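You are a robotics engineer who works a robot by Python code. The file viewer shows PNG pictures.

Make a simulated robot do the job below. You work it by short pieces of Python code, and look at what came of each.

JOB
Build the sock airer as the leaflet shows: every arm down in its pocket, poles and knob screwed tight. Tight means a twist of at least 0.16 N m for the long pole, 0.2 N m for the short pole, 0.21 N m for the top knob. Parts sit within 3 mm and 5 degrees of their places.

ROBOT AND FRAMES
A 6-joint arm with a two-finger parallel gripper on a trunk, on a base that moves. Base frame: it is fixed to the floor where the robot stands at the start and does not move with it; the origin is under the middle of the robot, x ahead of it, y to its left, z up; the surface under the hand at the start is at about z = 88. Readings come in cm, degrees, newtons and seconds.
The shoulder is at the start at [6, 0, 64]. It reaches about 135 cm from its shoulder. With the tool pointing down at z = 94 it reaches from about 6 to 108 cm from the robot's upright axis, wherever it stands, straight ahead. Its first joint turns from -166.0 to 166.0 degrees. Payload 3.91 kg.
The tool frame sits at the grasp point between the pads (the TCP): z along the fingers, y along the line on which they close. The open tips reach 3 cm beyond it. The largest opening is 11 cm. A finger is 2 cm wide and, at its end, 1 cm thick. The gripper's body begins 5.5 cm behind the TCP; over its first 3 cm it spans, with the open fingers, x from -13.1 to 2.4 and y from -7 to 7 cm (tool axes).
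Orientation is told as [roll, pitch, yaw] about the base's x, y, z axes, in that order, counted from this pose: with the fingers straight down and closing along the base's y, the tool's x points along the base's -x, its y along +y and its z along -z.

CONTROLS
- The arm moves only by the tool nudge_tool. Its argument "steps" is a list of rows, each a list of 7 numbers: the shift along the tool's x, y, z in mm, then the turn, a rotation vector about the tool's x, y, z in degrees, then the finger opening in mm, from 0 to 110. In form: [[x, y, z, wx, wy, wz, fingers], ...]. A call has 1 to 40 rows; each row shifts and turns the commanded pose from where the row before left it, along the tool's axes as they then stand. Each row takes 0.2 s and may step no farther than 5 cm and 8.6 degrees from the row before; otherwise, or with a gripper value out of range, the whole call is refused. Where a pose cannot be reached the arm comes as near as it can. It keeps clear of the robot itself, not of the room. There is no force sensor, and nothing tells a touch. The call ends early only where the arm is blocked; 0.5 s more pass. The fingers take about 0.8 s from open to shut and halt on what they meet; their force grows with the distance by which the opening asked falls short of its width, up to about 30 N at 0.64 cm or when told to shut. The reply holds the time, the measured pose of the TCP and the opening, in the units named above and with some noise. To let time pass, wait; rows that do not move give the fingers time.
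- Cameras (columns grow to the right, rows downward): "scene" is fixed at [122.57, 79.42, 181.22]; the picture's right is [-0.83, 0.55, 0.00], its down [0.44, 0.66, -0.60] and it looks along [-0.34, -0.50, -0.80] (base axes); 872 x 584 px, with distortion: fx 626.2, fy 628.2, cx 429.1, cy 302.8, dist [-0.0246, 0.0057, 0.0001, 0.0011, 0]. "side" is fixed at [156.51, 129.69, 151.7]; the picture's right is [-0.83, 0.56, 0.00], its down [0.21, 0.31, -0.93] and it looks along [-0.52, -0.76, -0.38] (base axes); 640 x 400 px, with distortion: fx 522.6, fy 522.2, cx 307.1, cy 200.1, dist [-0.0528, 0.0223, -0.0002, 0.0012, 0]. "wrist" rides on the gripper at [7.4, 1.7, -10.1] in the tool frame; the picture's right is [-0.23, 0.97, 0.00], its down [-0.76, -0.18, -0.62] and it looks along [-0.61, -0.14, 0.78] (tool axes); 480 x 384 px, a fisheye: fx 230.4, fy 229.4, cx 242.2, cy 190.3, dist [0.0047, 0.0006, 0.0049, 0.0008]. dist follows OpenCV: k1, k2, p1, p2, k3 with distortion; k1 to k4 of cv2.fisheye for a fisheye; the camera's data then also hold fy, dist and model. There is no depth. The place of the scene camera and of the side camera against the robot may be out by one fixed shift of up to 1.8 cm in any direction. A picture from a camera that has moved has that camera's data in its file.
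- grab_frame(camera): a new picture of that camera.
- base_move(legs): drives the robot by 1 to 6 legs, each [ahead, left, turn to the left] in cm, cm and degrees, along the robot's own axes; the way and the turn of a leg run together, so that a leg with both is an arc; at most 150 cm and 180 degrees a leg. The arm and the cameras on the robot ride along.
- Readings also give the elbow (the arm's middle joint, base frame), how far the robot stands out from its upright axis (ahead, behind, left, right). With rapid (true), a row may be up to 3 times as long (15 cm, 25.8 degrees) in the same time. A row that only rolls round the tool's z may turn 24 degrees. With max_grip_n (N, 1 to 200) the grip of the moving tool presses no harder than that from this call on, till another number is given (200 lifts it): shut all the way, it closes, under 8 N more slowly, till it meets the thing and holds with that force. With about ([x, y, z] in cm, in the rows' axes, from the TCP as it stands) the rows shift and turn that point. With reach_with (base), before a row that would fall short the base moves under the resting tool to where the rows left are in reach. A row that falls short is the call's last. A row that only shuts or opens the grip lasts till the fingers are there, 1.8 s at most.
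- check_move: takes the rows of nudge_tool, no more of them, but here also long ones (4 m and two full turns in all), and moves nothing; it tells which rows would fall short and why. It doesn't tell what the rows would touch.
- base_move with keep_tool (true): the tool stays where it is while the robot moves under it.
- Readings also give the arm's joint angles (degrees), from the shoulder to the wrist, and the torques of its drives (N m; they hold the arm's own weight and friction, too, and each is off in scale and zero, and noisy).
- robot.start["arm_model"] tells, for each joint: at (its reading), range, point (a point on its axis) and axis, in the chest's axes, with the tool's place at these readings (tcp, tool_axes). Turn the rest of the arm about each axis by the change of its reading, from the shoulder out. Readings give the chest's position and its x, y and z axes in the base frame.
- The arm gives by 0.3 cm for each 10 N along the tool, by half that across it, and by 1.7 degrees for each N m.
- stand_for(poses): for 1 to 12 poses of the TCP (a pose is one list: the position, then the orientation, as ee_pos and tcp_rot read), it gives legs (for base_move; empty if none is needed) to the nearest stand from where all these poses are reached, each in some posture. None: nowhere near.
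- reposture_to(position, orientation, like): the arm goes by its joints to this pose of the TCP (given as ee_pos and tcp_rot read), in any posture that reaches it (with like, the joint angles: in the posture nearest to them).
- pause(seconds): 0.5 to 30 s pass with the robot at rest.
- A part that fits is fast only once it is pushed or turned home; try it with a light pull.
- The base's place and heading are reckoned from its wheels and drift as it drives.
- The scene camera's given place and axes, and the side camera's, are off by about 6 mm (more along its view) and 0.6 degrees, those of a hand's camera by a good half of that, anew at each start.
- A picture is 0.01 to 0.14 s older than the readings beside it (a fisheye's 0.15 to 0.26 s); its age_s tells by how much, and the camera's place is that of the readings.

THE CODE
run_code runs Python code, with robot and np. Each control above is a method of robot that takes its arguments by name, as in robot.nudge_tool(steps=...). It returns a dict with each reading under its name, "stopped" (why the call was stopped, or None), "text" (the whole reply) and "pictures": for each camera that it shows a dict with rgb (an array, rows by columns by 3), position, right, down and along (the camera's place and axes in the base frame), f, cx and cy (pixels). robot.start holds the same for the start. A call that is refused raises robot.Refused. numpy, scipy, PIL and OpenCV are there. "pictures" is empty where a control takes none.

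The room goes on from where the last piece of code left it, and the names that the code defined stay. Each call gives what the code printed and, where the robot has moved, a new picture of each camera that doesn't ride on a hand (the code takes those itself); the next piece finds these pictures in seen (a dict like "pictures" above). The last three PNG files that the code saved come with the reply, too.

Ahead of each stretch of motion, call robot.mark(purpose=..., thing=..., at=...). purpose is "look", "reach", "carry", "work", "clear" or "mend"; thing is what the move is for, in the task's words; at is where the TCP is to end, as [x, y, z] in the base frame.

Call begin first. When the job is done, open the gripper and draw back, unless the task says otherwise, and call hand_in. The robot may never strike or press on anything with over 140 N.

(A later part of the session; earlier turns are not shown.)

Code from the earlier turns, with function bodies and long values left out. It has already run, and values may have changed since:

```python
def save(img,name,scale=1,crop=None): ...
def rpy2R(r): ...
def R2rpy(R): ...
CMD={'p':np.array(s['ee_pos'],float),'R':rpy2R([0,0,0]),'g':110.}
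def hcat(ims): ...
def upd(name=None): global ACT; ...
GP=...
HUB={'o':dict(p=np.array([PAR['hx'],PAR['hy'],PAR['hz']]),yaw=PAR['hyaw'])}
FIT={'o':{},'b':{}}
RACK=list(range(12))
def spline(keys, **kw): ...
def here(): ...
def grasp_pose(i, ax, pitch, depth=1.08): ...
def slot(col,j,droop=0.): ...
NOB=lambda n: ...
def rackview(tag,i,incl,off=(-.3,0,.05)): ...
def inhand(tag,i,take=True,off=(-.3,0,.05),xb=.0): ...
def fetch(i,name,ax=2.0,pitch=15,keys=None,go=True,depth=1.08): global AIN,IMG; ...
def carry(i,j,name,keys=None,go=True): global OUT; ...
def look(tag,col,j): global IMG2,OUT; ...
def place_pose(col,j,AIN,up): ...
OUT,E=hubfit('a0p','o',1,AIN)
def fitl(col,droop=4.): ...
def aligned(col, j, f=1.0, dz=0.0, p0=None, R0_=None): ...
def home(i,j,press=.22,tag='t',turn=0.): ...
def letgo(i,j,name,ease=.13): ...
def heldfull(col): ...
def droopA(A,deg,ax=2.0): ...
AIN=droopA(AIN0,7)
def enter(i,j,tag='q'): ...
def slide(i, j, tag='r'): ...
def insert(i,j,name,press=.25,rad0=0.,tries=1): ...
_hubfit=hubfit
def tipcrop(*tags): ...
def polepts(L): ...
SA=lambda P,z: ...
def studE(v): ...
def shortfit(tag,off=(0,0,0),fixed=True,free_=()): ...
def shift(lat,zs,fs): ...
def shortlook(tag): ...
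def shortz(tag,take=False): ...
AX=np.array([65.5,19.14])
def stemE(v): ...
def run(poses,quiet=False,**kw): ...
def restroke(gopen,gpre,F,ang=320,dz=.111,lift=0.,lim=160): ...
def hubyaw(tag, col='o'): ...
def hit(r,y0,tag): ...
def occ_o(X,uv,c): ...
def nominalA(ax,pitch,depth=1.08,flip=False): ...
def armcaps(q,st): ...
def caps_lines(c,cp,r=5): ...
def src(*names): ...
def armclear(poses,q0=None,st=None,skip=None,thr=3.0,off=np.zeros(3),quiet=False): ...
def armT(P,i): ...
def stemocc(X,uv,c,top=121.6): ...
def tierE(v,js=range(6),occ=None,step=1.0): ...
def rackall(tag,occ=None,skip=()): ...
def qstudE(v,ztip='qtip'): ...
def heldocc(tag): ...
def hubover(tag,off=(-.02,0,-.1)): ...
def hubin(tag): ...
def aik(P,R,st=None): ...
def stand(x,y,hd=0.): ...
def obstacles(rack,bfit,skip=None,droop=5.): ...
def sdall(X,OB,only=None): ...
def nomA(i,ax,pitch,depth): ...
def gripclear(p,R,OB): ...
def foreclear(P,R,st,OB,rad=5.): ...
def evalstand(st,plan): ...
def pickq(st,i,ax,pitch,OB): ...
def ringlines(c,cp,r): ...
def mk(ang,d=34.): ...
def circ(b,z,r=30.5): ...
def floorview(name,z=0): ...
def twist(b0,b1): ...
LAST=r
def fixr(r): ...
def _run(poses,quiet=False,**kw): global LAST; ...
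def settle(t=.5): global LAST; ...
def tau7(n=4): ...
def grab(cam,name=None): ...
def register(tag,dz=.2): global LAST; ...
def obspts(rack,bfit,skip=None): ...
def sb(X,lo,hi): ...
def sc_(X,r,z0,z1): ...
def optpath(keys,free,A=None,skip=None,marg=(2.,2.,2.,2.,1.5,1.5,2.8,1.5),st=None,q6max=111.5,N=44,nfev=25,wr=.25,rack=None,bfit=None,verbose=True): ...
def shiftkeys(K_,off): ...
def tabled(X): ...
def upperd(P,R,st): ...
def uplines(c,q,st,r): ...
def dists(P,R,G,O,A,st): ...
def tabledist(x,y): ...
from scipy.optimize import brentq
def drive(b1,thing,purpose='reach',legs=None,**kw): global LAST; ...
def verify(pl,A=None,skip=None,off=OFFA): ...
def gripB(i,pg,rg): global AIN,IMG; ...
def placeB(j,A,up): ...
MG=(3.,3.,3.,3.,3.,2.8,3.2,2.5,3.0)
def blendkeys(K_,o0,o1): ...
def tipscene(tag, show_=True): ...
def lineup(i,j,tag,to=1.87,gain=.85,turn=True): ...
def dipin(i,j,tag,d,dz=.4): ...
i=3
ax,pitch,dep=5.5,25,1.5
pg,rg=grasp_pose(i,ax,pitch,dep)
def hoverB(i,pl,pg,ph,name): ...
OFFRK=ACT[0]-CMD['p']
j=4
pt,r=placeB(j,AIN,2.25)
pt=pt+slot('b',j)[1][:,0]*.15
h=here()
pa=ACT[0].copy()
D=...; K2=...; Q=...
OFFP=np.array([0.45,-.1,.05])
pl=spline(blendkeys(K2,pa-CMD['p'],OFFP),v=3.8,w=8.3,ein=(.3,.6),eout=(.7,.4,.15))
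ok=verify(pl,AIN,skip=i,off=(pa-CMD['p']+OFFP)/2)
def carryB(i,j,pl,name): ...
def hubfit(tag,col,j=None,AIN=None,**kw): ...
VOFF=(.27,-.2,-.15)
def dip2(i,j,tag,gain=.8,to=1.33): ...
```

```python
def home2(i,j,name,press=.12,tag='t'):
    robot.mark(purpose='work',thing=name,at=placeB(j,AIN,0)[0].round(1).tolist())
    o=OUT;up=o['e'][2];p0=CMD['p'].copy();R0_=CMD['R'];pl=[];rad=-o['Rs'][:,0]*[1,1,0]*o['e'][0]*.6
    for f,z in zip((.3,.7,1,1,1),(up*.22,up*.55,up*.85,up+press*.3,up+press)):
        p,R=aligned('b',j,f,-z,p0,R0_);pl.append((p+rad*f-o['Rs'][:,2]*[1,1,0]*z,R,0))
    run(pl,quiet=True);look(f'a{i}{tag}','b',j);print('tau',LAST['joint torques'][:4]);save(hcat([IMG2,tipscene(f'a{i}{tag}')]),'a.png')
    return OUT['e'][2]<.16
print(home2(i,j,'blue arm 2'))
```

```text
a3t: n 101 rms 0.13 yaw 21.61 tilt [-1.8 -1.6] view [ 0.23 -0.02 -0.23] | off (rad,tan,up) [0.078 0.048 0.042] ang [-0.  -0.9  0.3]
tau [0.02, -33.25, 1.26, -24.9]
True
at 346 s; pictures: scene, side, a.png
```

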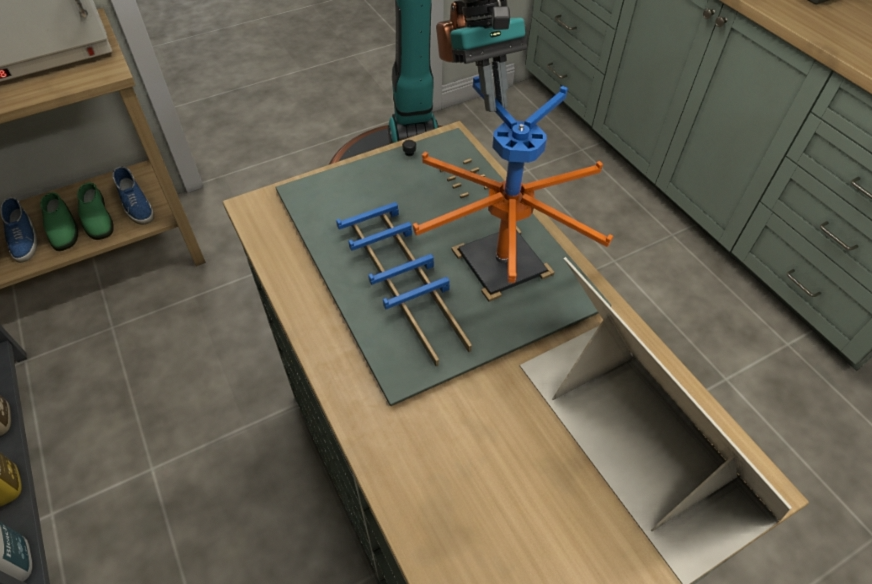

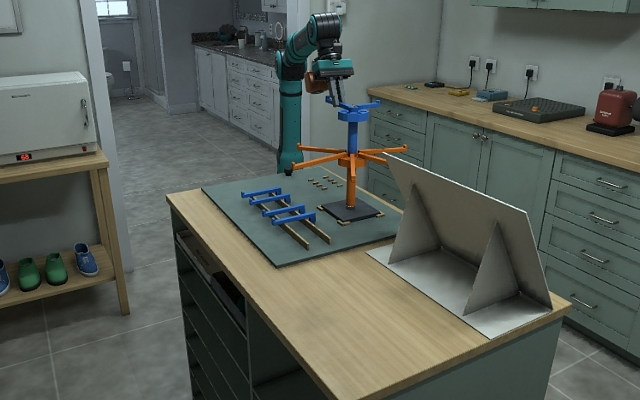

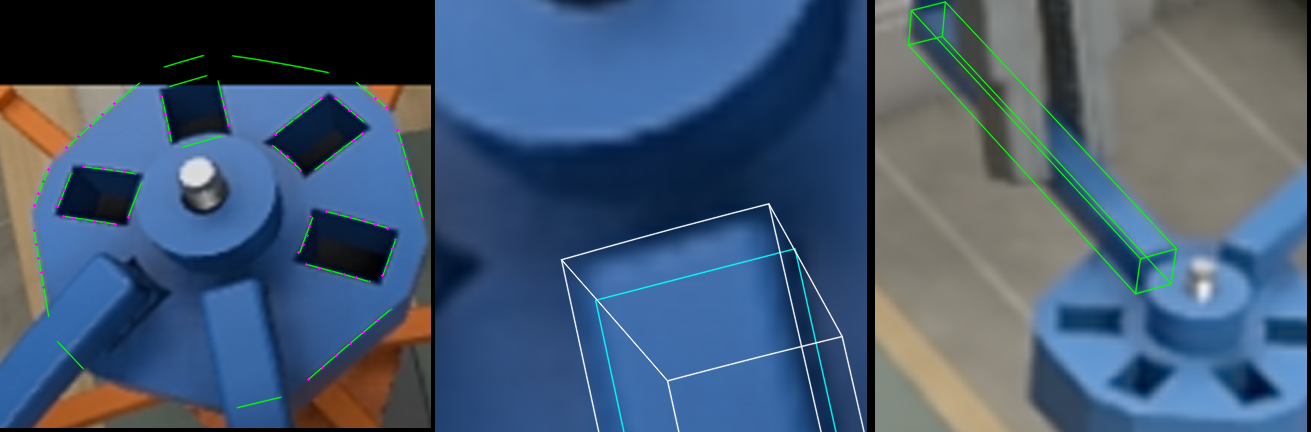

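```python
letgo(i,j,'blue arm 2',ease=.08);HUB['b']['tilt']=np.array([-1.6,-2.1])
for ax,pitch in((5.5,25),(6,25),(6.5,25),(6,28),(7,25)):
    pg,rg=grasp_pose(4,ax,pitch,1.6);D,Q=dists(pg+np.array([[0,0,0],[0,0,2.2]]),np.tile(rpy2R(rg),(2,1,1)),np.full(2,22.),obspts(RACK,FIT['b'],4),None,LAST);print(ax,pitch,D.min(0).round(1))
i=4;ax,pitch,dep=6.,25,1.6
pg,rg=grasp_pose(i,ax,pitch,dep);ph=pg+[0,0,2.1];h=here();pa=ACT[0].copy();print(h,pg)
def here():
    r=R2rpy(CMD['R']);q=LAST['joint angles'];y=LAST['robot x, y, heading'][2]-q[0]-q[6];r[2]+=360*round((y-r[2])/360)
    return (CMD['p'].copy(),r,CMD['g'])
h=here()
K1,D,Q=optpath([(pa,h[1],23),(pa+[0,0,3.2],h[1],23),(np.array([74,7,126.]),np.array([0,25,-85.]),23),(np.array([89,7,116.]),np.array([0,21,-50.]),22),(np.array([93,16,103.]),np.array([0,24,-15.]),22),(ph+[2,0.3,1.5],rg,22),(ph,rg,22)],[2,3,4,5],skip=i,marg=MG,nfev=15,wr=.2,N=50)
print(np.c_[D,Q[:,4:]][::3].round(1))
pl=spline(blendkeys(K1,pa-CMD['p'],OFFRK-[0,0,.1]),v=3.8,w=8.3,ein=(.3,.6),eout=(.7,.5,.3,.12));ok=verify(pl,skip=i,off=OFFRK);print(ok)
```

```text
5.5 25 [2.6 5.1 1.9 0.9 1.  9.  4.4 1.5 8.5]
6 25 [3.  5.5 2.3 0.9 1.5 9.  4.7 1.5 8.4]
6.5 25 [3.5 5.9 2.8 0.9 1.6 9.  5.  1.5 8.3]
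6 28 [3.6 5.5 3.  0.9 1.5 9.  5.2 1.5 8.1]
7 25 [3.9 6.3 3.3 0.9 1.1 9.  5.4 1.5 8.1]
(array([ 63.785,  10.36 , 122.137]), array([  1.911,  26.272, -97.212]), 23) [85.44  17.936 93.953]
keys [([74.0, 9.1, 123.2], [0.0, 25.0, -78.0]), ([84.2, 9.9, 115.0], [0.0, 24.0, -52.0]), ([88.9, 13.0, 106.0], [0.0, 24.0, -28.0]), ([87.9, 16.3, 99.5], [0.0, 24.0, -13.0])]
body 3.07@49 box 4.69@0 flange 2.35@49 cam 1.83@49 fing 0.22@0 held 9.00@0 fore 5.94@49 floor 3.61@49 upper 8.40@49 | q6 99.3 q5 5,24 q7 59,166 len 46
[[  5.4   4.7   9.6  13.3   0.2   9.   14.2  29.7  21.3   4.7  77.6 165.9]
 [  6.9   5.7  11.2  14.9   0.6   9.   15.7  31.3  21.    5.4  79.6 164.5]
 [  7.7   6.3  12.   15.7   1.2   9.   16.6  32.   20.6   7.5  81.3 160.2]
 [  8.2   6.8  12.4  16.2   2.    9.   17.   32.   20.2  10.9  83.  153. ]
 [  7.9   8.6  12.9  16.4   4.1   9.   17.4  31.2  19.5  14.8  85.2 143.9]
 [  8.6  11.5  13.7  16.2   6.1   9.   17.8  29.9  18.7  18.1  87.4 134.4]
 [ 10.   14.7  15.   15.6   8.3   9.   17.6  27.9  17.8  20.6  89.6 124.7]
 [ 11.7  15.   16.5  15.1   9.1   9.   17.4  25.5  16.8  22.4  91.7 114.8]
 [ 14.   16.3  17.2  14.9   6.4   9.   17.2  22.9  15.7  23.5  93.7 105.6]
 [ 12.4  16.2  16.8  14.8   4.2   9.   16.9  20.3  14.6  23.9  95.5  97.1]
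 [ 10.2  15.7  14.5  14.2   3.    9.   16.4  17.5  13.4  23.9  96.9  89.3]
 [  8.2  15.5  12.2  11.7   3.4   9.   15.8  14.9  12.3  23.6  98.1  82.4]
 [  6.6  14.5  10.2   9.5   4.1   9.   14.5  12.6  11.3  23.1  98.9  76.6]
 [  5.2  12.6   8.3   7.4   4.6   9.   12.9  10.5  10.5  22.7  99.3  71.9]
 [  4.2  10.7   6.4   5.4   4.7   9.   11.    8.4   9.8  22.3  99.3  67.9]
 [  3.5   8.7   4.5   3.5   4.3   9.    8.9   6.4   9.1  21.9  99.1  64.1]
 [  3.2   6.9   2.8   2.1   3.    9.    6.7   4.3   8.6  21.5  98.7  60.6]]
clear 16 rows: {'fing-fitb4': (0.51, 0)}
body 3.02@15 box 5.46@0 flange 2.34@15 cam 1.91@15 fing 0.59@0 held 9.00@0 fore 6.00@15 floor 3.71@15 upper 8.40@15 | q6 99.4 q7 60,166
True
at 347 s; pictures: scene, side
```

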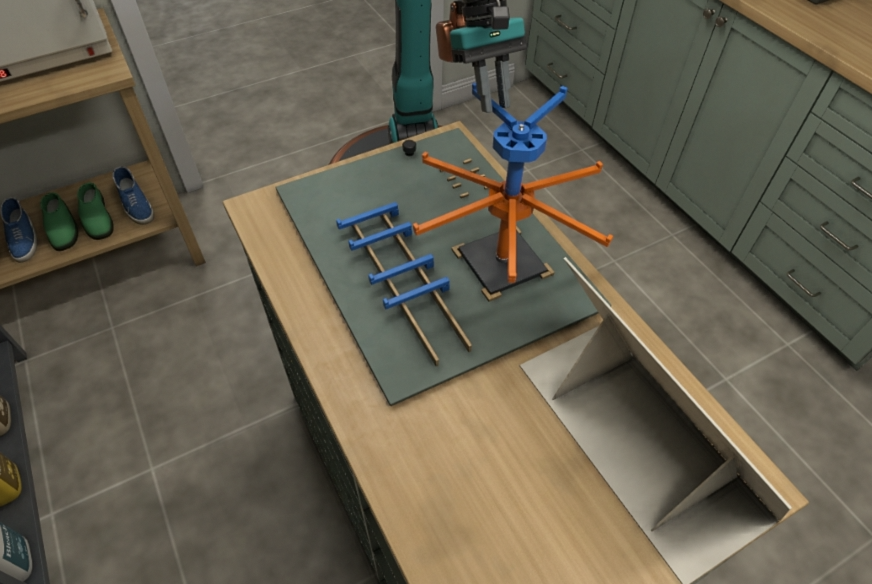

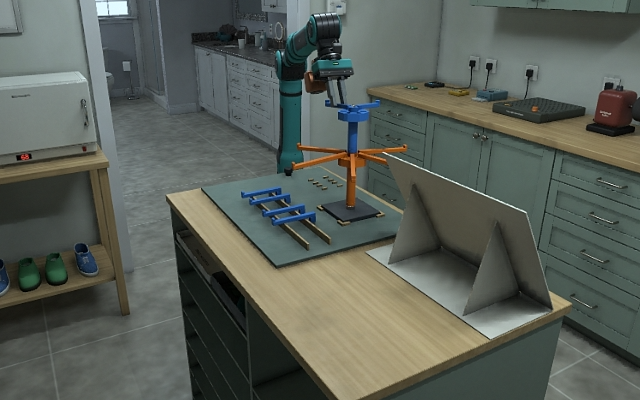

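```python
def straight(K_,up=1.8,more=.8):
    (p0,r0,g0),(p1,r1,g1)=K_[:2];return [K_[0],(p0+[0,0,up],r0,g0),(p1+[0,0,more],r1,g1)]+K_[2:]
pl=spline(straight(blendkeys(K1,pa-CMD['p'],OFFRK-[0,0,.1])),v=3.8,w=8.3,ein=(.3,.6),eout=(.7,.5,.3,.12));ok=verify(pl,skip=i,off=OFFRK);print(ok,np.array([x[0]-CMD['p'] for x in pl[:4]]))
if ok:print(hoverB(i,pl,pg,ph,'blue arm 3'))
```

```text
clear 17 rows: {'fing-fitb4': (0.49, 0)}
body 3.02@16 box 5.45@0 flange 2.34@16 cam 1.91@16 fing 0.66@0 held 9.00@0 fore 6.00@16 floor 3.71@16 upper 8.40@16 | q6 99.4 q7 60,166
True [[ 0.     0.     1.078]
 [ 0.134 -0.016  3.193]
 [ 3.619 -0.434  2.888]
 [ 7.014 -0.796  1.773]]
t 351.3 pos [85.242 18.002 96.38 ] rot [-0.2 25.2 -6.3] gap 2.28 | err [0.046 0.04  0.4  ] [-0.16  0.22  0.15]
   q [13.4, 27.2, 0.0, 66.8, 21.5, 98.9, 59.5] tau [-1.25, -70.16, 0.87, -25.17, 0.54, 0.2, -0.05]
a4h: n 106 rms 0.43 view [ 0.216 -0.257  0.041] | hover err [ 0.019 -0.181  0.378] [-0.174 25.176 -6.381]
True
at 352 s; pictures: scene, side, a.png
```

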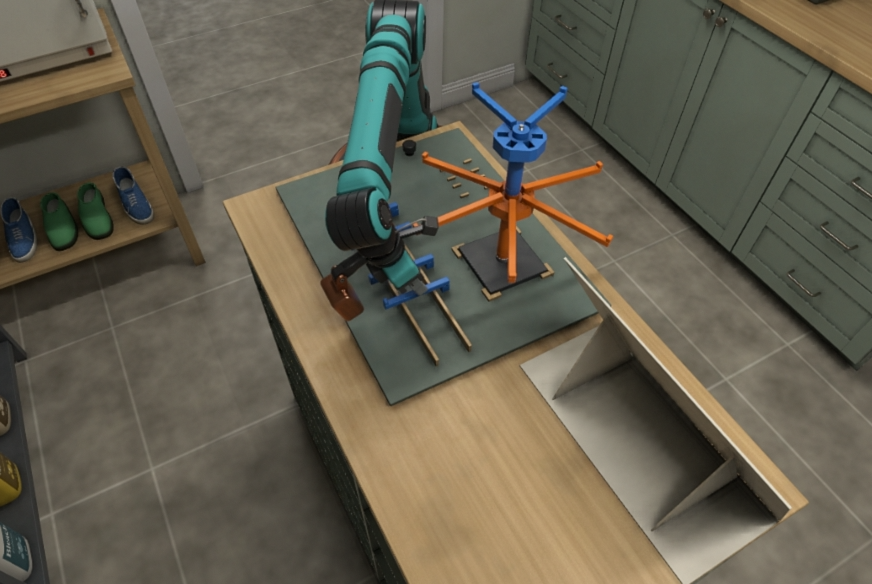

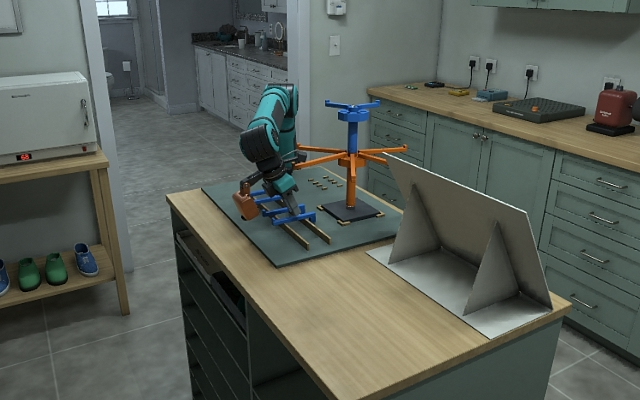

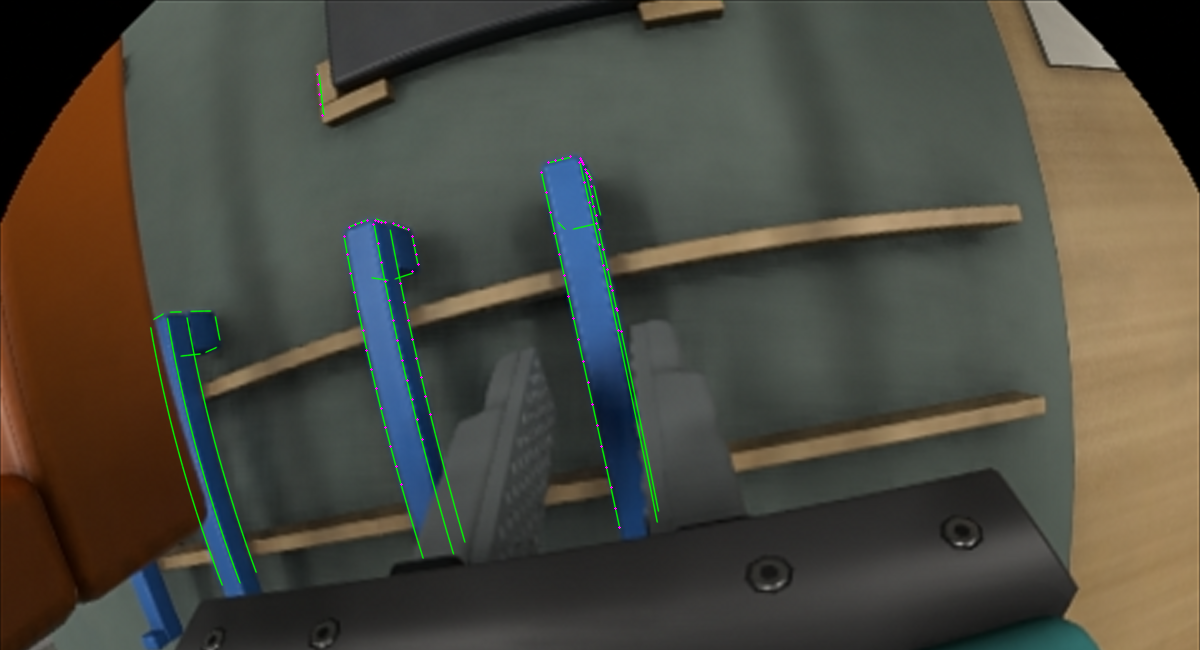

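```python
OFFRK=ACT[0]-CMD['p'];print(OFFRK)
print(gripB(i,pg,rg),nomA(i,ax,pitch,dep)[0]);save(IMG,'a.png')
j=5;pt,r=placeB(j,AIN,2.25);pt=pt+slot('b',j)[1][:,0]*.1;print(pt,r);h=here();pa=ACT[0].copy()
K2,D,Q=optpath([(pa,h[1],0),(pa+[0,0,3],h[1],0),(np.array([93,17,102.]),np.array([0,20,-10.]),0),(np.array([92,10,115.]),np.array([0,12,-30.]),0),(np.array([80,10,125.]),np.array([0,18,-45.]),0),(pt+[0,0,1.8],r,0),(pt,r,0)],[2,3,4],A=AIN,skip=i,marg=MG,nfev=15,wr=.2,N=50)
print(np.c_[D,Q[:,4:]][::3].round(1))
OFFP=np.array([0.4,-.05,.05])
pl=spline(blendkeys(K2,pa-CMD['p'],OFFP),v=3.6,w=8.3,ein=(.3,.6),eout=(.7,.4,.15));ok=verify(pl,AIN,skip=i,off=(pa-CMD['p']+OFFP)/2);print(ok)
```

```text
[ 0.263 -0.207  0.451]
t 354.0 pos [85.164 18.182 93.64 ] rot [ 0.2 25.1 -6. ] gap 1.1 | err [-0.013  0.039  0.138] [0.19 0.08 0.28]
   q [13.3, 27.3, 0.0, 69.4, 21.5, 96.1, 58.5] tau [-0.41, -70.47, 1.01, -25.53, 0.4, -0.18, -0.16]
a4g: n 135 rms 0.42 view [ 0.137 -0.219  0.153] | in hand [ 5.93  -0.012  4.295] from rack [5.871 0.005 4.268] [179.8  25.  180. ]
True [5.935 0.    4.469]
[ 72.612  13.219 124.197] [  3.164  25.064 -37.054]
keys [([94.2, 14.5, 102.0], [-1.0, 33.0, -11.0]), ([92.1, 9.4, 112.9], [-0.0, 25.0, -23.0]), ([83.3, 9.3, 122.9], [0.0, 24.0, -32.0])]
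body 3.58@3 box 5.33@0 flange 2.54@2 cam 0.88@0 fing 1.28@0 held -0.02@0 fore 4.54@0 floor 0.28@0 upper 7.37@13 | q6 111.5 q5 21,28 q7 59,102 len 49
[[  3.9   5.3   2.8   0.9   1.3  -0.    4.5   0.3   8.4  21.3  96.2  58.7]
 [  3.6   6.2   2.7   1.5   2.5   1.4   5.9   2.1   8.3  21.7  98.3  59.3]
 [  4.1   7.9   4.2   2.6   3.1   2.    7.9   4.    8.1  22.7 101.   59.9]
 [  5.8  10.1   7.    4.7   4.7   3.9  10.    5.8   7.8  24.4 104.3  60.5]
 [  8.4  12.8  10.3   7.8   5.3   5.4  11.8   7.8   7.4  26.4 107.7  61.7]
 [ 10.3  15.2  12.9  10.5   7.2   3.9  13.6  10.1   7.6  27.5 109.9  63.7]
 [ 11.7  17.5  14.9  13.    8.    2.9  15.4  12.8   8.3  27.6 110.7  66.5]
 [ 13.1  20.1  16.8  15.4   7.6   2.8  17.4  15.8   9.5  26.5 110.6  69.9]
 [ 14.7  20.2  18.8  17.8   7.7   3.   19.1  18.9  10.5  25.6 110.6  73.8]
 [ 16.4  20.1  20.8  19.5   8.6   4.9  19.1  21.9  11.4  25.4 111.   78.2]
 [ 18.3  20.1  22.5  19.1  10.2   7.8  19.   25.   12.   25.6 111.5  83.1]
 [ 18.7  20.1  21.5  18.9  11.8   9.6  18.8  27.5  12.5  26.  111.4  88. ]
 [ 16.9  20.1  20.5  18.6  11.8   6.8  18.4  29.5  13.   26.2 110.5  92.5]
 [ 14.9  19.9  19.3  18.2   8.9   3.6  17.9  30.8  13.5  26.2 108.7  96.6]
 [ 13.3  18.4  18.3  17.4   6.5   1.5  17.3  31.5  13.9  25.9 106.6  99.9]
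 [ 12.2  16.4  17.1  16.6   5.1   1.4  16.8  31.6  14.2  25.6 104.7 101.8]
 [ 11.3  15.4  16.1  15.8   4.1   0.7  16.4  31.   14.6  25.4 103.1 102.3]]
clear 17 rows: {'held-hubb': (0.64, 16), 'held-mat': (0.67, 0), 'held-fitb4': (0.83, 16), 'cam-fito0': (1.35, 0), 'held-stem': (1.57, 16)}
body 3.77@0 box 5.84@0 flange 2.70@0 cam 1.10@0 fing 1.96@0 held 0.59@16 fore 5.22@0 floor 1.19@0 upper 7.33@3 | q6 111.5 q7 59,102
True
at 354 s; pictures: scene, side, a.png
```

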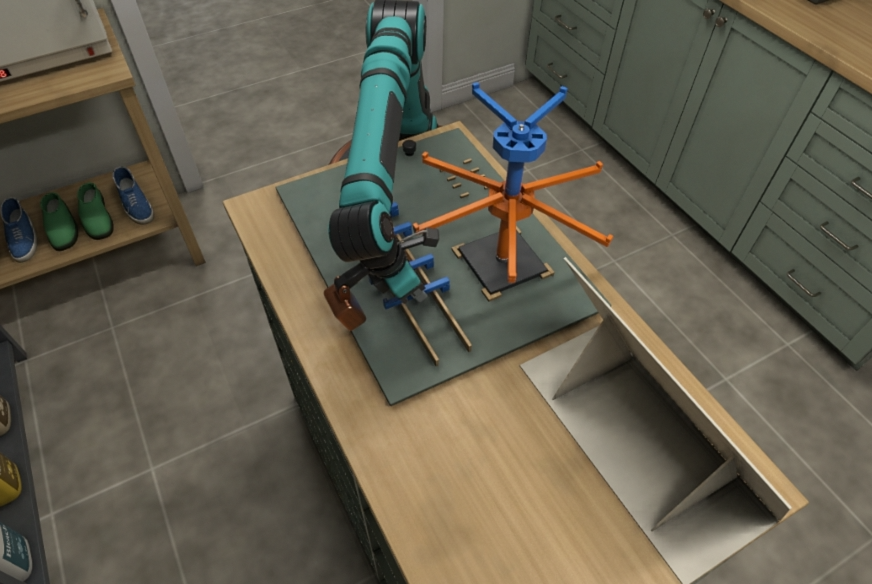

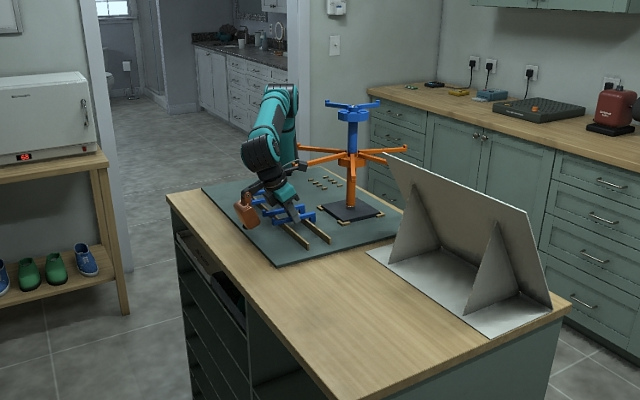

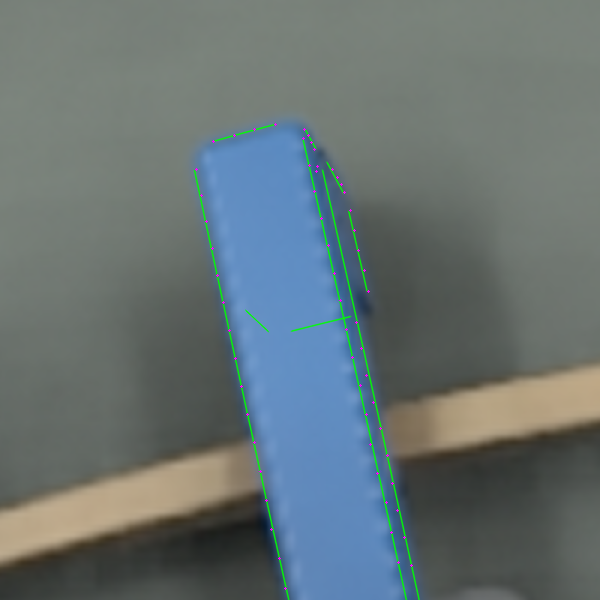

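```python
pl=spline(blendkeys(K2,pa-CMD['p'],OFFP),v=3.6,w=8.3,ein=(.25,.45,.6,.8),eout=(.7,.4,.15));ok=verify(pl,AIN,skip=i,off=(pa-CMD['p']+OFFP)/2)
if ok:print(carryB(i,j,pl,'blue arm 3'))
```

```text
clear 18 rows: {'held-mat': (0.58, 0), 'held-hubb': (0.64, 17), 'held-fitb4': (0.83, 17), 'cam-fito0': (1.36, 0), 'held-stem': (1.57, 17)}
body 3.80@0 box 5.75@0 flange 2.71@0 cam 1.03@0 fing 1.81@0 held 0.59@17 fore 5.08@0 floor 1.01@0 upper 7.32@4 | q6 111.5 q7 59,102
t 358.4 pos [ 72.153  13.399 124.55 ] rot [  3.3  25.2 -37.3] gap 1.09 | err [-0.059  0.13   0.403] [ 0.18  0.03 -0.3 ]
   q [8.2, 14.6, 0.0, 55.3, 25.4, 102.9, 102.8] tau [-0.51, -53.04, 1.14, -22.46, 0.63, -0.3, -0.15]
a4p: n 89 rms 0.10 yaw 21.83 tilt [-1.6 -2.3] view [ 0.25 -0.12 -0.22] | off (rad,tan,up) [-0.095 -0.069  2.422] ang [-0.1  0.  -0.4]
act-cmd [ 0.196 -0.014  0.195]
True
at 359 s; pictures: scene, side, a.png
```

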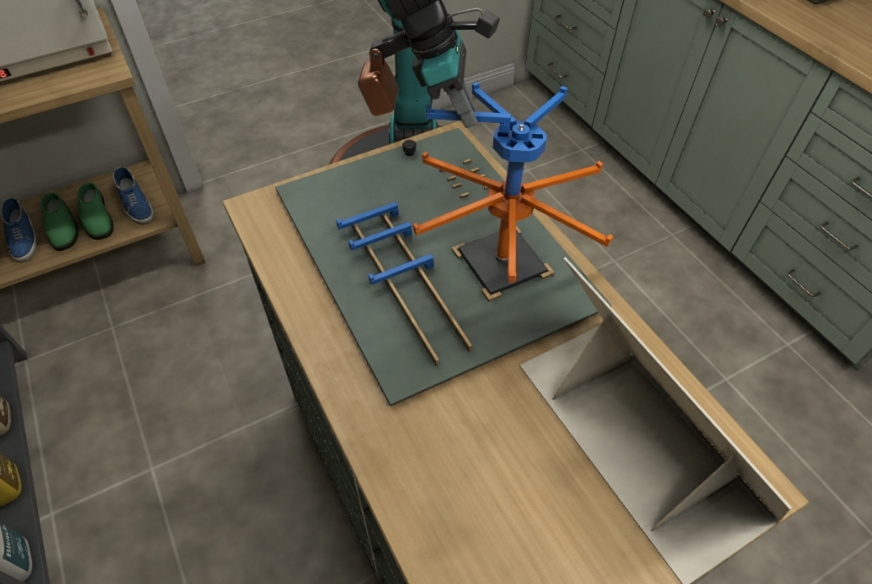

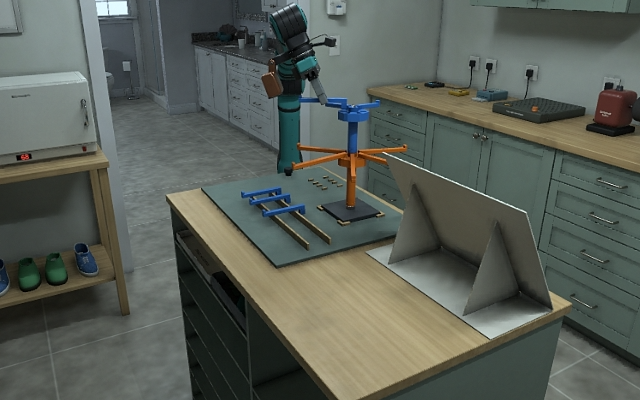

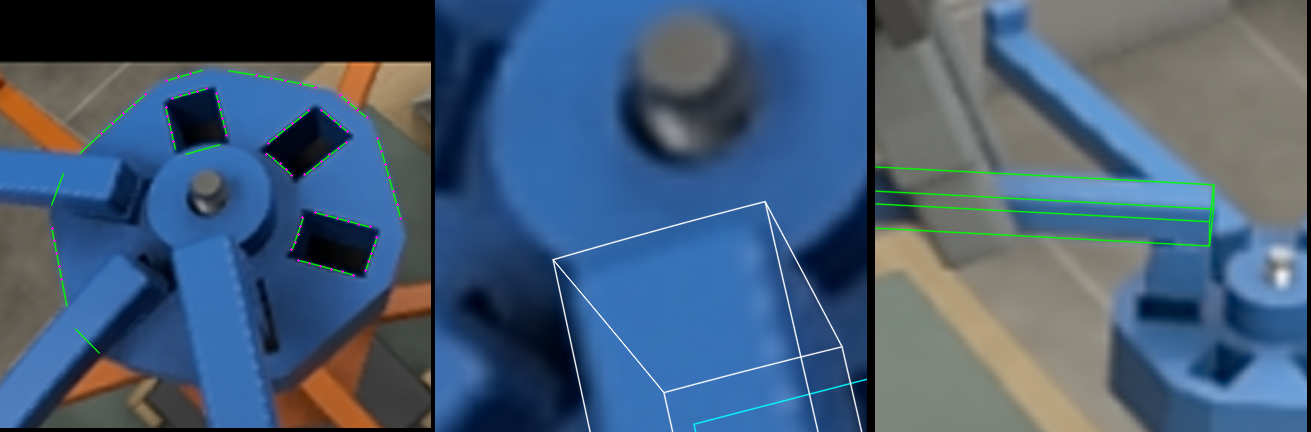

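```python
dip2(i,j,'q')
```

```text
a4q: n 78 rms 0.12 yaw 22.07 tilt [-1.5 -2.2] view [ 0.25 -0.1  -0.18] | off (rad,tan,up) [ 0.028 -0.013  1.166] ang [ 0.   0.  -0.7]
tau [-0.51, -51.9, 1.52, -24.5, 0.52, -0.54]
at 361 s; pictures: scene, side, a.png
```

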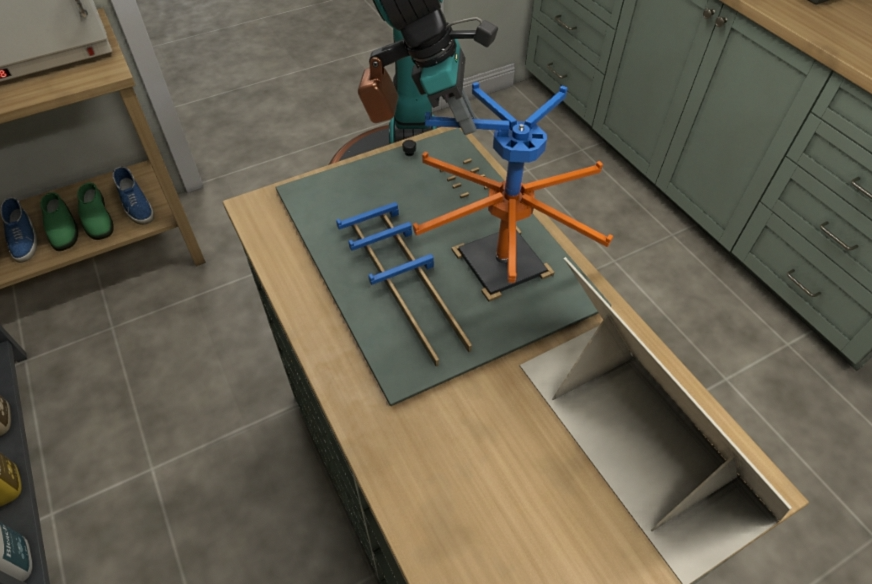

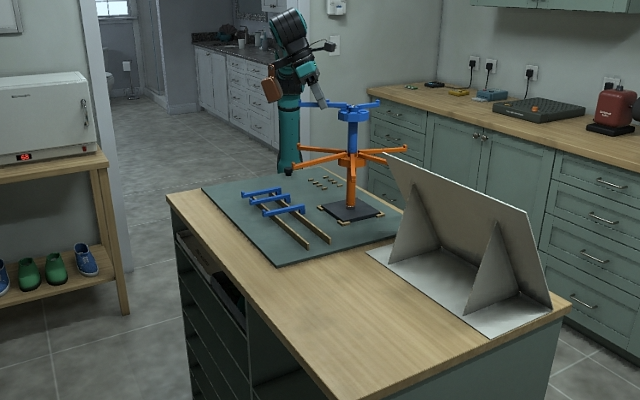

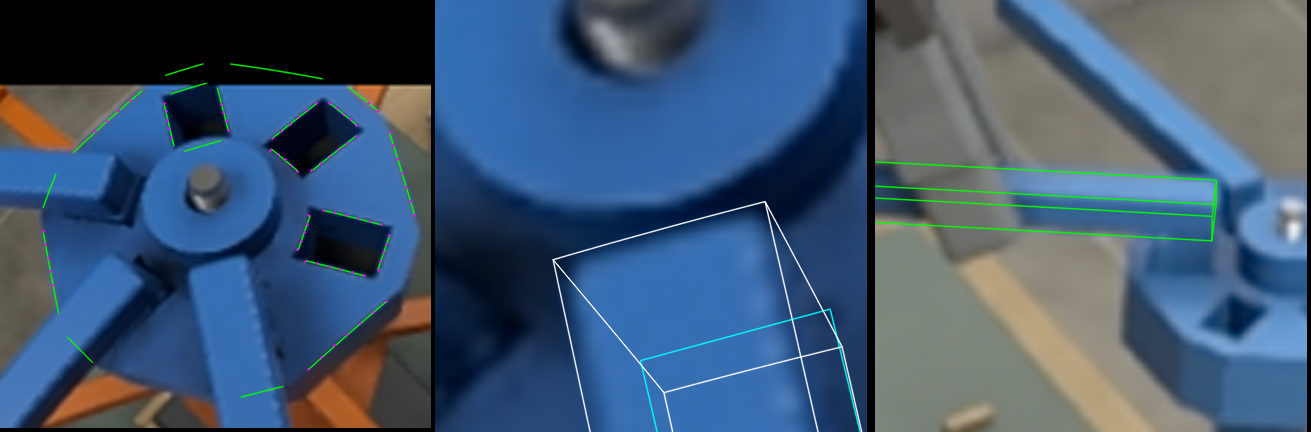

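```python
print(home2(i,j,'blue arm 3'))
bf=[3,4,5]
for ax,pitch in((5.5,25),(6,20),(6.5,15),(7,25)):
    pg,rg=grasp_pose(6,ax,pitch,1.6);D,Q=dists(pg+np.array([[0,0,0],[0,0,2.2]]),np.tile(rpy2R(rg),(2,1,1)),np.full(2,22.),obspts([6,9,11],bf,6),None,LAST);print('arm6',ax,pitch,D.min(0).round(1))
sv=dict(HUB['b']);HUB['b']['tilt']=np.zeros(2)
for x0,y in((0,-32),(0,-26),(0,-20),(0,-14),(0,-8)):
    x=brentq(lambda x:tabledist(x,y)-34,-10,40)
    for hd in(10,38):
        st=stand(x,y,hd);s=f"({x:.1f},{y},{hd}) r{np.linalg.norm(st['chest position'][:2]-AX):.0f}:"
        for i_,ax,pitch,dep_,bb in((9,6.8,3,2.4,[2,3,4,5]),(9,5.5,8,2.4,[2,3,4,5]),(11,2.,0,1.08,[1,2,3,4,5])):
            pg,rg=grasp_pose(i_,ax,pitch,dep_);D,Q=dists(pg+np.array([[0,0,0],[0,0,2.5]]),np.tile(rpy2R(rg),(2,1,1)),np.full(2,22.),obspts([9,11],bb,i_),None,st);D=D.min(0);s+=f' a{i_} cam {D[3]:.1f} fore {D[6]:.1f} up {D[8]:.1f};'
        for j_,ax,pitch,dep_ in((2,6,25,1.6),(1,6.8,3,2.4),(1,5.5,8,2.4),(0,2,0,1.08)):
            pt,r=place_pose('b',j_,nomA(4,ax,pitch,dep_),2.25);Q2=aik(pt,rpy2R(r),st)[0][0];s+=f' {22+60*j_}:{Q2[5]:.0f}'
        print(s,'knob %.0f'%aik(np.r_[AX,125.6],rpy2R([0,0,0]),st)[0][0,5])
HUB['b'].update(sv)
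```

```text
a4t: n 59 rms 0.17 yaw 23.48 tilt [-0.3 -2.5] view [ 0.28 -0.1  -0.16] | off (rad,tan,up) [0.039 0.014 0.017] ang [ 0.4 -0.9 -1.4]
tau [0.18, -49.31, 2.16, -22.74]
True
arm6 5.5 25 [ 2.5  7.2  3.3  0.6  1.   9.   5.2  1.5 11.9]
arm6 6 20 [ 2.   7.6  2.8  0.5  1.3  9.   4.4  1.5 12.2]
arm6 6.5 15 [ 1.5  7.9  2.3  0.4  1.7  9.   3.7  1.5 12.5]
arm6 7 25 [ 3.9  8.2  4.5  0.3  1.1  9.   6.4  1.5 11.5]
(12.4,-32,10) r69: a9 cam 1.7 fore 4.2 up 13.9; a9 cam 1.8 fore 4.8 up 13.6; a11 cam 1.5 fore 4.1 up 18.1; 142:111 82:119 82:124 22:115 knob 114
(12.4,-32,38) r67: a9 cam 1.7 fore 4.2 up 14.7; a9 cam 1.8 fore 4.7 up 14.4; a11 cam 1.5 fore 4.1 up 18.7; 142:109 82:118 82:122 22:114 knob 113
(11.4,-26,10) r65: a9 cam 1.7 fore 4.2 up 15.2; a9 cam 1.8 fore 4.6 up 14.9; a11 cam 1.5 fore 4.1 up 18.9; 142:108 82:115 82:120 22:113 knob 112
(11.4,-26,38) r64: a9 cam 1.7 fore 3.7 up 16.4; a9 cam 1.8 fore 3.9 up 16.1; a11 cam 1.5 fore 4.1 up 20.0; 142:107 82:115 82:119 22:112 knob 112
(11.6,-20,10) r61: a9 cam 1.7 fore 3.0 up 16.4; a9 cam 1.8 fore 3.2 up 16.1; a11 cam 1.5 fore 4.1 up 19.9; 142:106 82:113 82:117 22:111 knob 111
(11.6,-20,38) r60: a9 cam 1.7 fore 2.2 up 17.6; a9 cam 1.8 fore 2.4 up 17.2; a11 cam 1.5 fore 4.1 up 21.2; 142:105 82:112 82:116 22:111 knob 111
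(12.3,-14,10) r57: a9 cam 1.7 fore 1.4 up 17.3; a9 cam 1.8 fore 1.6 up 16.9; a11 cam 1.5 fore 4.1 up 20.7; 142:104 82:111 82:115 22:110 knob 110
(12.3,-14,38) r56: a9 cam 1.7 fore 0.6 up 18.4; a9 cam 1.8 fore 0.7 up 18.0; a11 cam 1.5 fore 4.1 up 21.8; 142:103 82:111 82:114 22:110 knob 110
(12.9,-8,10) r53: a9 cam 1.7 fore -0.3 up 17.9; a9 cam 1.8 fore -0.1 up 17.6; a11 cam 1.5 fore 3.4 up 21.2; 142:103 82:110 82:113 22:109 knob 110
(12.9,-8,38) r53: a9 cam 1.7 fore -1.2 up 18.9; a9 cam 1.8 fore -1.0 up 18.6; a11 cam 1.5 fore 2.8 up 22.2; 142:101 82:110 82:113 22:109 knob 110
at 363 s; pictures: scene, side, a.png
```

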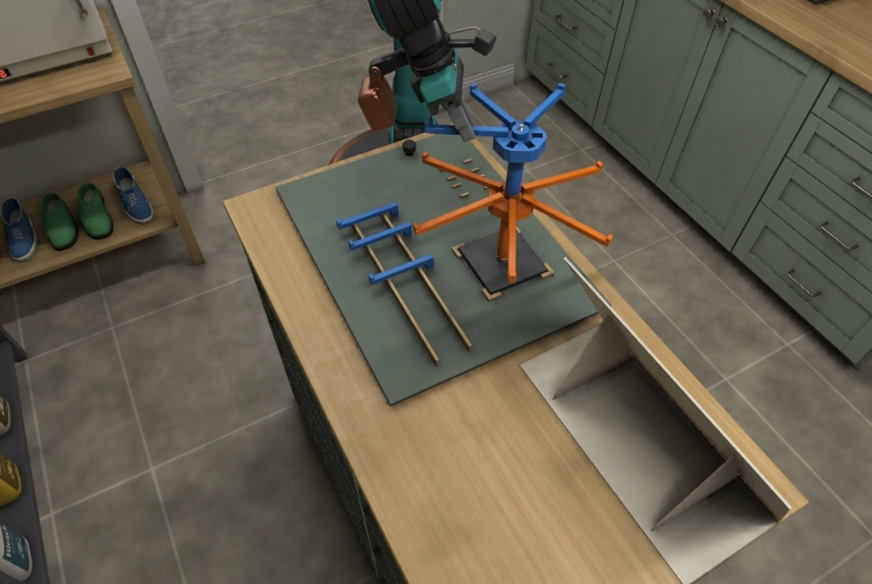

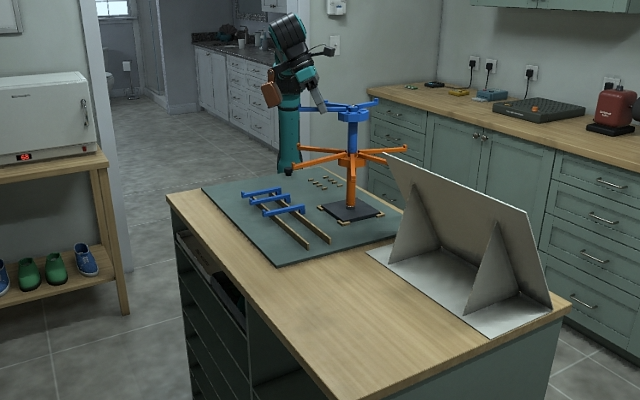

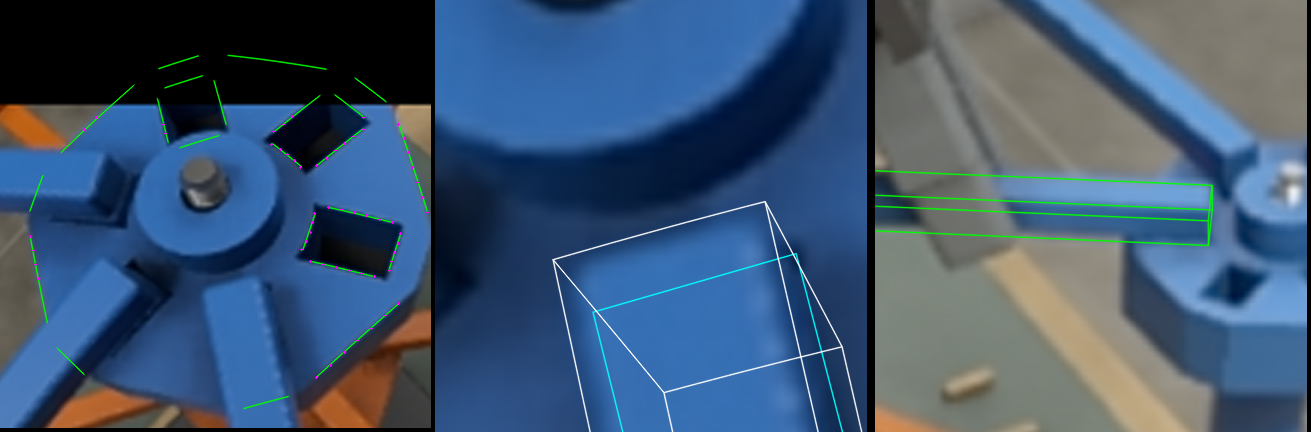

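```python
letgo(i,j,'blue arm 3',ease=.08);HUB['b']['tilt']=np.array([-.3,-2.6])
for ax,pitch,dep in((5.2,25,1.4),(5.5,25,1.4),(5.5,28,1.5),(5.,28,1.5),(5,30,1.5),(7.5,30,1.6),(8,30,1.6)):
    pg,rg=grasp_pose(6,ax,pitch,dep);R=rpy2R(rg);OB=obstacles([],[])
    print(ax,pitch,[(round(float(d),2),n) for d,n in(gripclear(pg+[0,0,z],R,OB) for z in(0,1,2.2))],'cam only',[round(float(min(v.min() for v in sdall(GP['cam']@R.T+pg+[0,0,z],OB).values())),2) for z in(0,1,2.2)])
```

```text
5.2 25 [(1.05, 'o0'), (1.18, 'o0'), (1.79, 'o0')] cam only [1.05, 1.18, 1.79]
5.5 25 [(1.05, 'o0'), (1.18, 'o0'), (1.81, 'o0')] cam only [1.05, 1.18, 1.81]
5.5 28 [(1.06, 'o0'), (1.18, 'o0'), (1.65, 'oh0')] cam only [1.06, 1.18, 1.65]
5.0 28 [(1.07, 'o0'), (1.18, 'o0'), (1.79, 'oh0')] cam only [1.07, 1.18, 1.79]
5 30 [(1.06, 'o0'), (1.19, 'o0'), (1.68, 'oh0')] cam only [1.06, 1.19, 1.68]
7.5 30 [(1.12, 'oh0'), (1.28, 'oh0'), (1.65, 'oh0')] cam only [1.12, 1.28, 1.65]
8 30 [(1.44, 'oh0'), (1.62, 'oh0'), (1.94, 'oh0')] cam only [1.44, 1.62, 1.94]
at 364 s; pictures: scene, side
```

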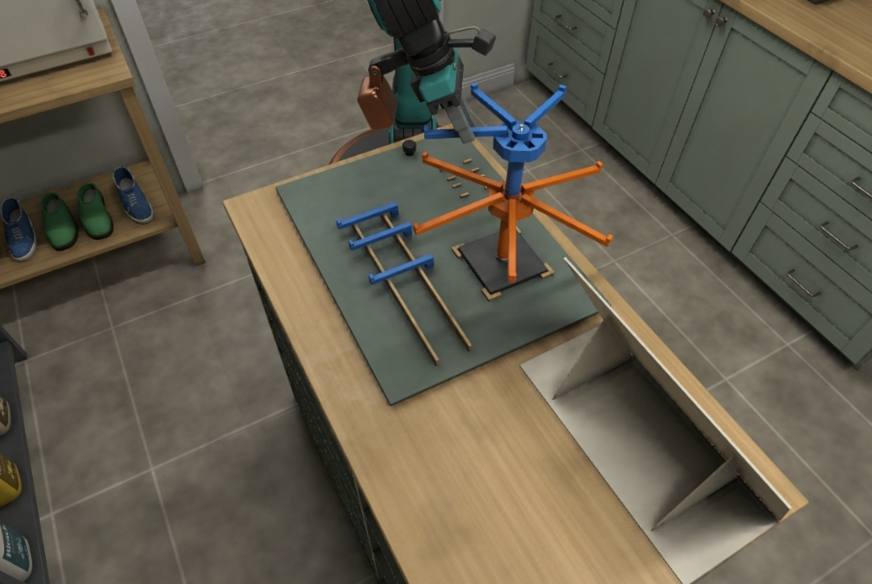

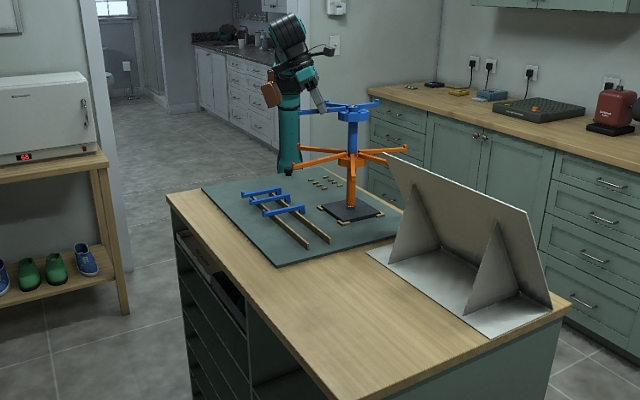

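```python
i=6;ax,pitch,dep=5.5,25,1.5
pg,rg=grasp_pose(i,ax,pitch,dep);ph=pg+[0,0,2.1];h=here();pa=ACT[0].copy();print(h,pg)
K1,D,Q=optpath([(pa,h[1],23),(pa+[0,0,1.8],h[1],23),(pa+[0.4,-.3,3.6],h[1],23),(np.array([84,7,123.]),np.array([0,22,-32.]),23),(np.array([92,7,112.]),np.array([0,22,-20.]),22),(np.array([91,9,102.]),np.array([0,24,-10.]),22),(ph+[2,-.6,1.5],rg,22),(ph,rg,22)],[3,4,5,6],skip=i,marg=MG,nfev=15,wr=.2,N=50)
print(np.c_[D,Q[:,4:]][::3].round(1))
OFFRK=np.array([.24,-.15,.25])
pl=spline(blendkeys(K1,pa-CMD['p'],OFFRK),v=3.6,w=8.3,ein=(.3,.55),eout=(.7,.5,.3,.12));ok=verify(pl,skip=i,off=OFFRK);print(ok)
if ok:print(hoverB(i,pl,pg,ph,'blue arm 4'))
```

```text
(array([ 72.339,  13.336, 121.849]), array([  3.164,  25.064, -36.535]), 23) [84.183 11.626 94.053]
keys [([81.4, 8.0, 127.1], [6.0, 19.0, -25.0]), ([88.2, 7.3, 115.3], [1.0, 23.0, -20.0]), ([89.5, 8.8, 104.6], [-0.0, 25.0, -13.0]), ([87.2, 10.4, 98.9], [-0.0, 25.0, -9.0])]
body 2.53@49 box 4.75@0 flange 3.26@49 cam 1.71@49 fing 0.18@2 held 9.00@0 fore 6.32@49 floor 3.71@49 upper 11.94@48 | q6 111.5 q5 21,26 q7 56,102 len 46
[[  5.    4.8   9.3  12.9   0.2   9.   13.8  29.4  15.   25.1 100.3 100.4]
 [  6.2   5.4  10.4  14.1   0.3   9.   15.   30.6  14.7  25.3 101.7 101.1]
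 [  7.2   6.1  11.4  15.1   0.9   9.   16.   31.6  14.4  25.4 102.9 101.6]
 [  7.9   6.8  12.2  15.8   1.5   9.   16.5  32.3  14.2  25.5 103.9 101.8]
 [  8.9   8.1  13.1  16.4   2.2   9.   17.1  33.   14.   25.2 105.5 100.3]
 [ 10.2  10.5  14.5  17.    3.    9.   18.1  33.6  13.7  24.3 108.   96.6]
 [ 11.8  13.6  16.2  17.6   3.3   9.   19.3  33.9  13.4  23.  110.6  90.8]
 [ 11.6  15.8  16.   16.2   3.5   9.   19.3  32.6  13.3  22.3 111.5  85. ]
 [ 10.4  17.5  14.3  13.6   5.1   9.   18.   29.4  13.3  22.4 111.1  79.6]
 [  9.9  18.2  12.7  10.7   8.    9.   16.1  25.2  13.1  22.6 109.9  74.8]
 [ 10.7  18.4  12.    8.6   7.6   9.   14.6  21.   12.9  22.5 108.4  70.5]
 [ 11.   17.8  12.    7.3   6.4   9.   13.2  17.1  12.6  22.1 106.4  66.6]
 [  8.5  16.2  12.5   7.    6.3   9.   12.   13.6  12.4  21.7 104.4  63.4]
 [  6.7  13.9  10.5   7.1   6.4   9.   10.9  10.7  12.2  21.4 102.5  60.9]
 [  5.3  12.    8.4   6.3   6.2   9.    9.8   8.5  12.   21.1 100.8  59.1]
 [  4.   10.2   6.2   4.    4.4   9.    8.5   6.4  12.   20.9  99.   57.7]
 [  2.9   8.5   3.9   2.1   3.3   9.    7.    4.4  11.9  20.8  96.9  56.7]]
clear 17 rows: {'fing-fitb5': (0.37, 0), 'cam-fito0': (1.56, 16)}
body 2.53@16 box 5.53@0 flange 3.26@16 cam 1.71@16 fing 0.32@0 held 9.00@0 fore 6.32@16 floor 3.71@16 upper 11.94@14 | q6 111.6 q7 56,102
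True
t 367.4 pos [83.969 11.975 96.21 ] rot [ 0.1 25.3 -6.6] gap 2.28 | err [0.026 0.199 0.307] [ 0.12  0.29 -0.14]
   q [15.4, 21.2, 0.0, 76.2, 21.2, 96.2, 56.8] tau [-1.72, -65.65, 1.27, -25.34, 0.49, 0.06, -0.13]
a6h: n 186 rms 0.44 view [ 0.223 -0.18   0.092] | hover err [-0.031  0.179  0.159] [ 0.245 25.221 -6.562]
True
at 368 s; pictures: scene, side, a.png
```

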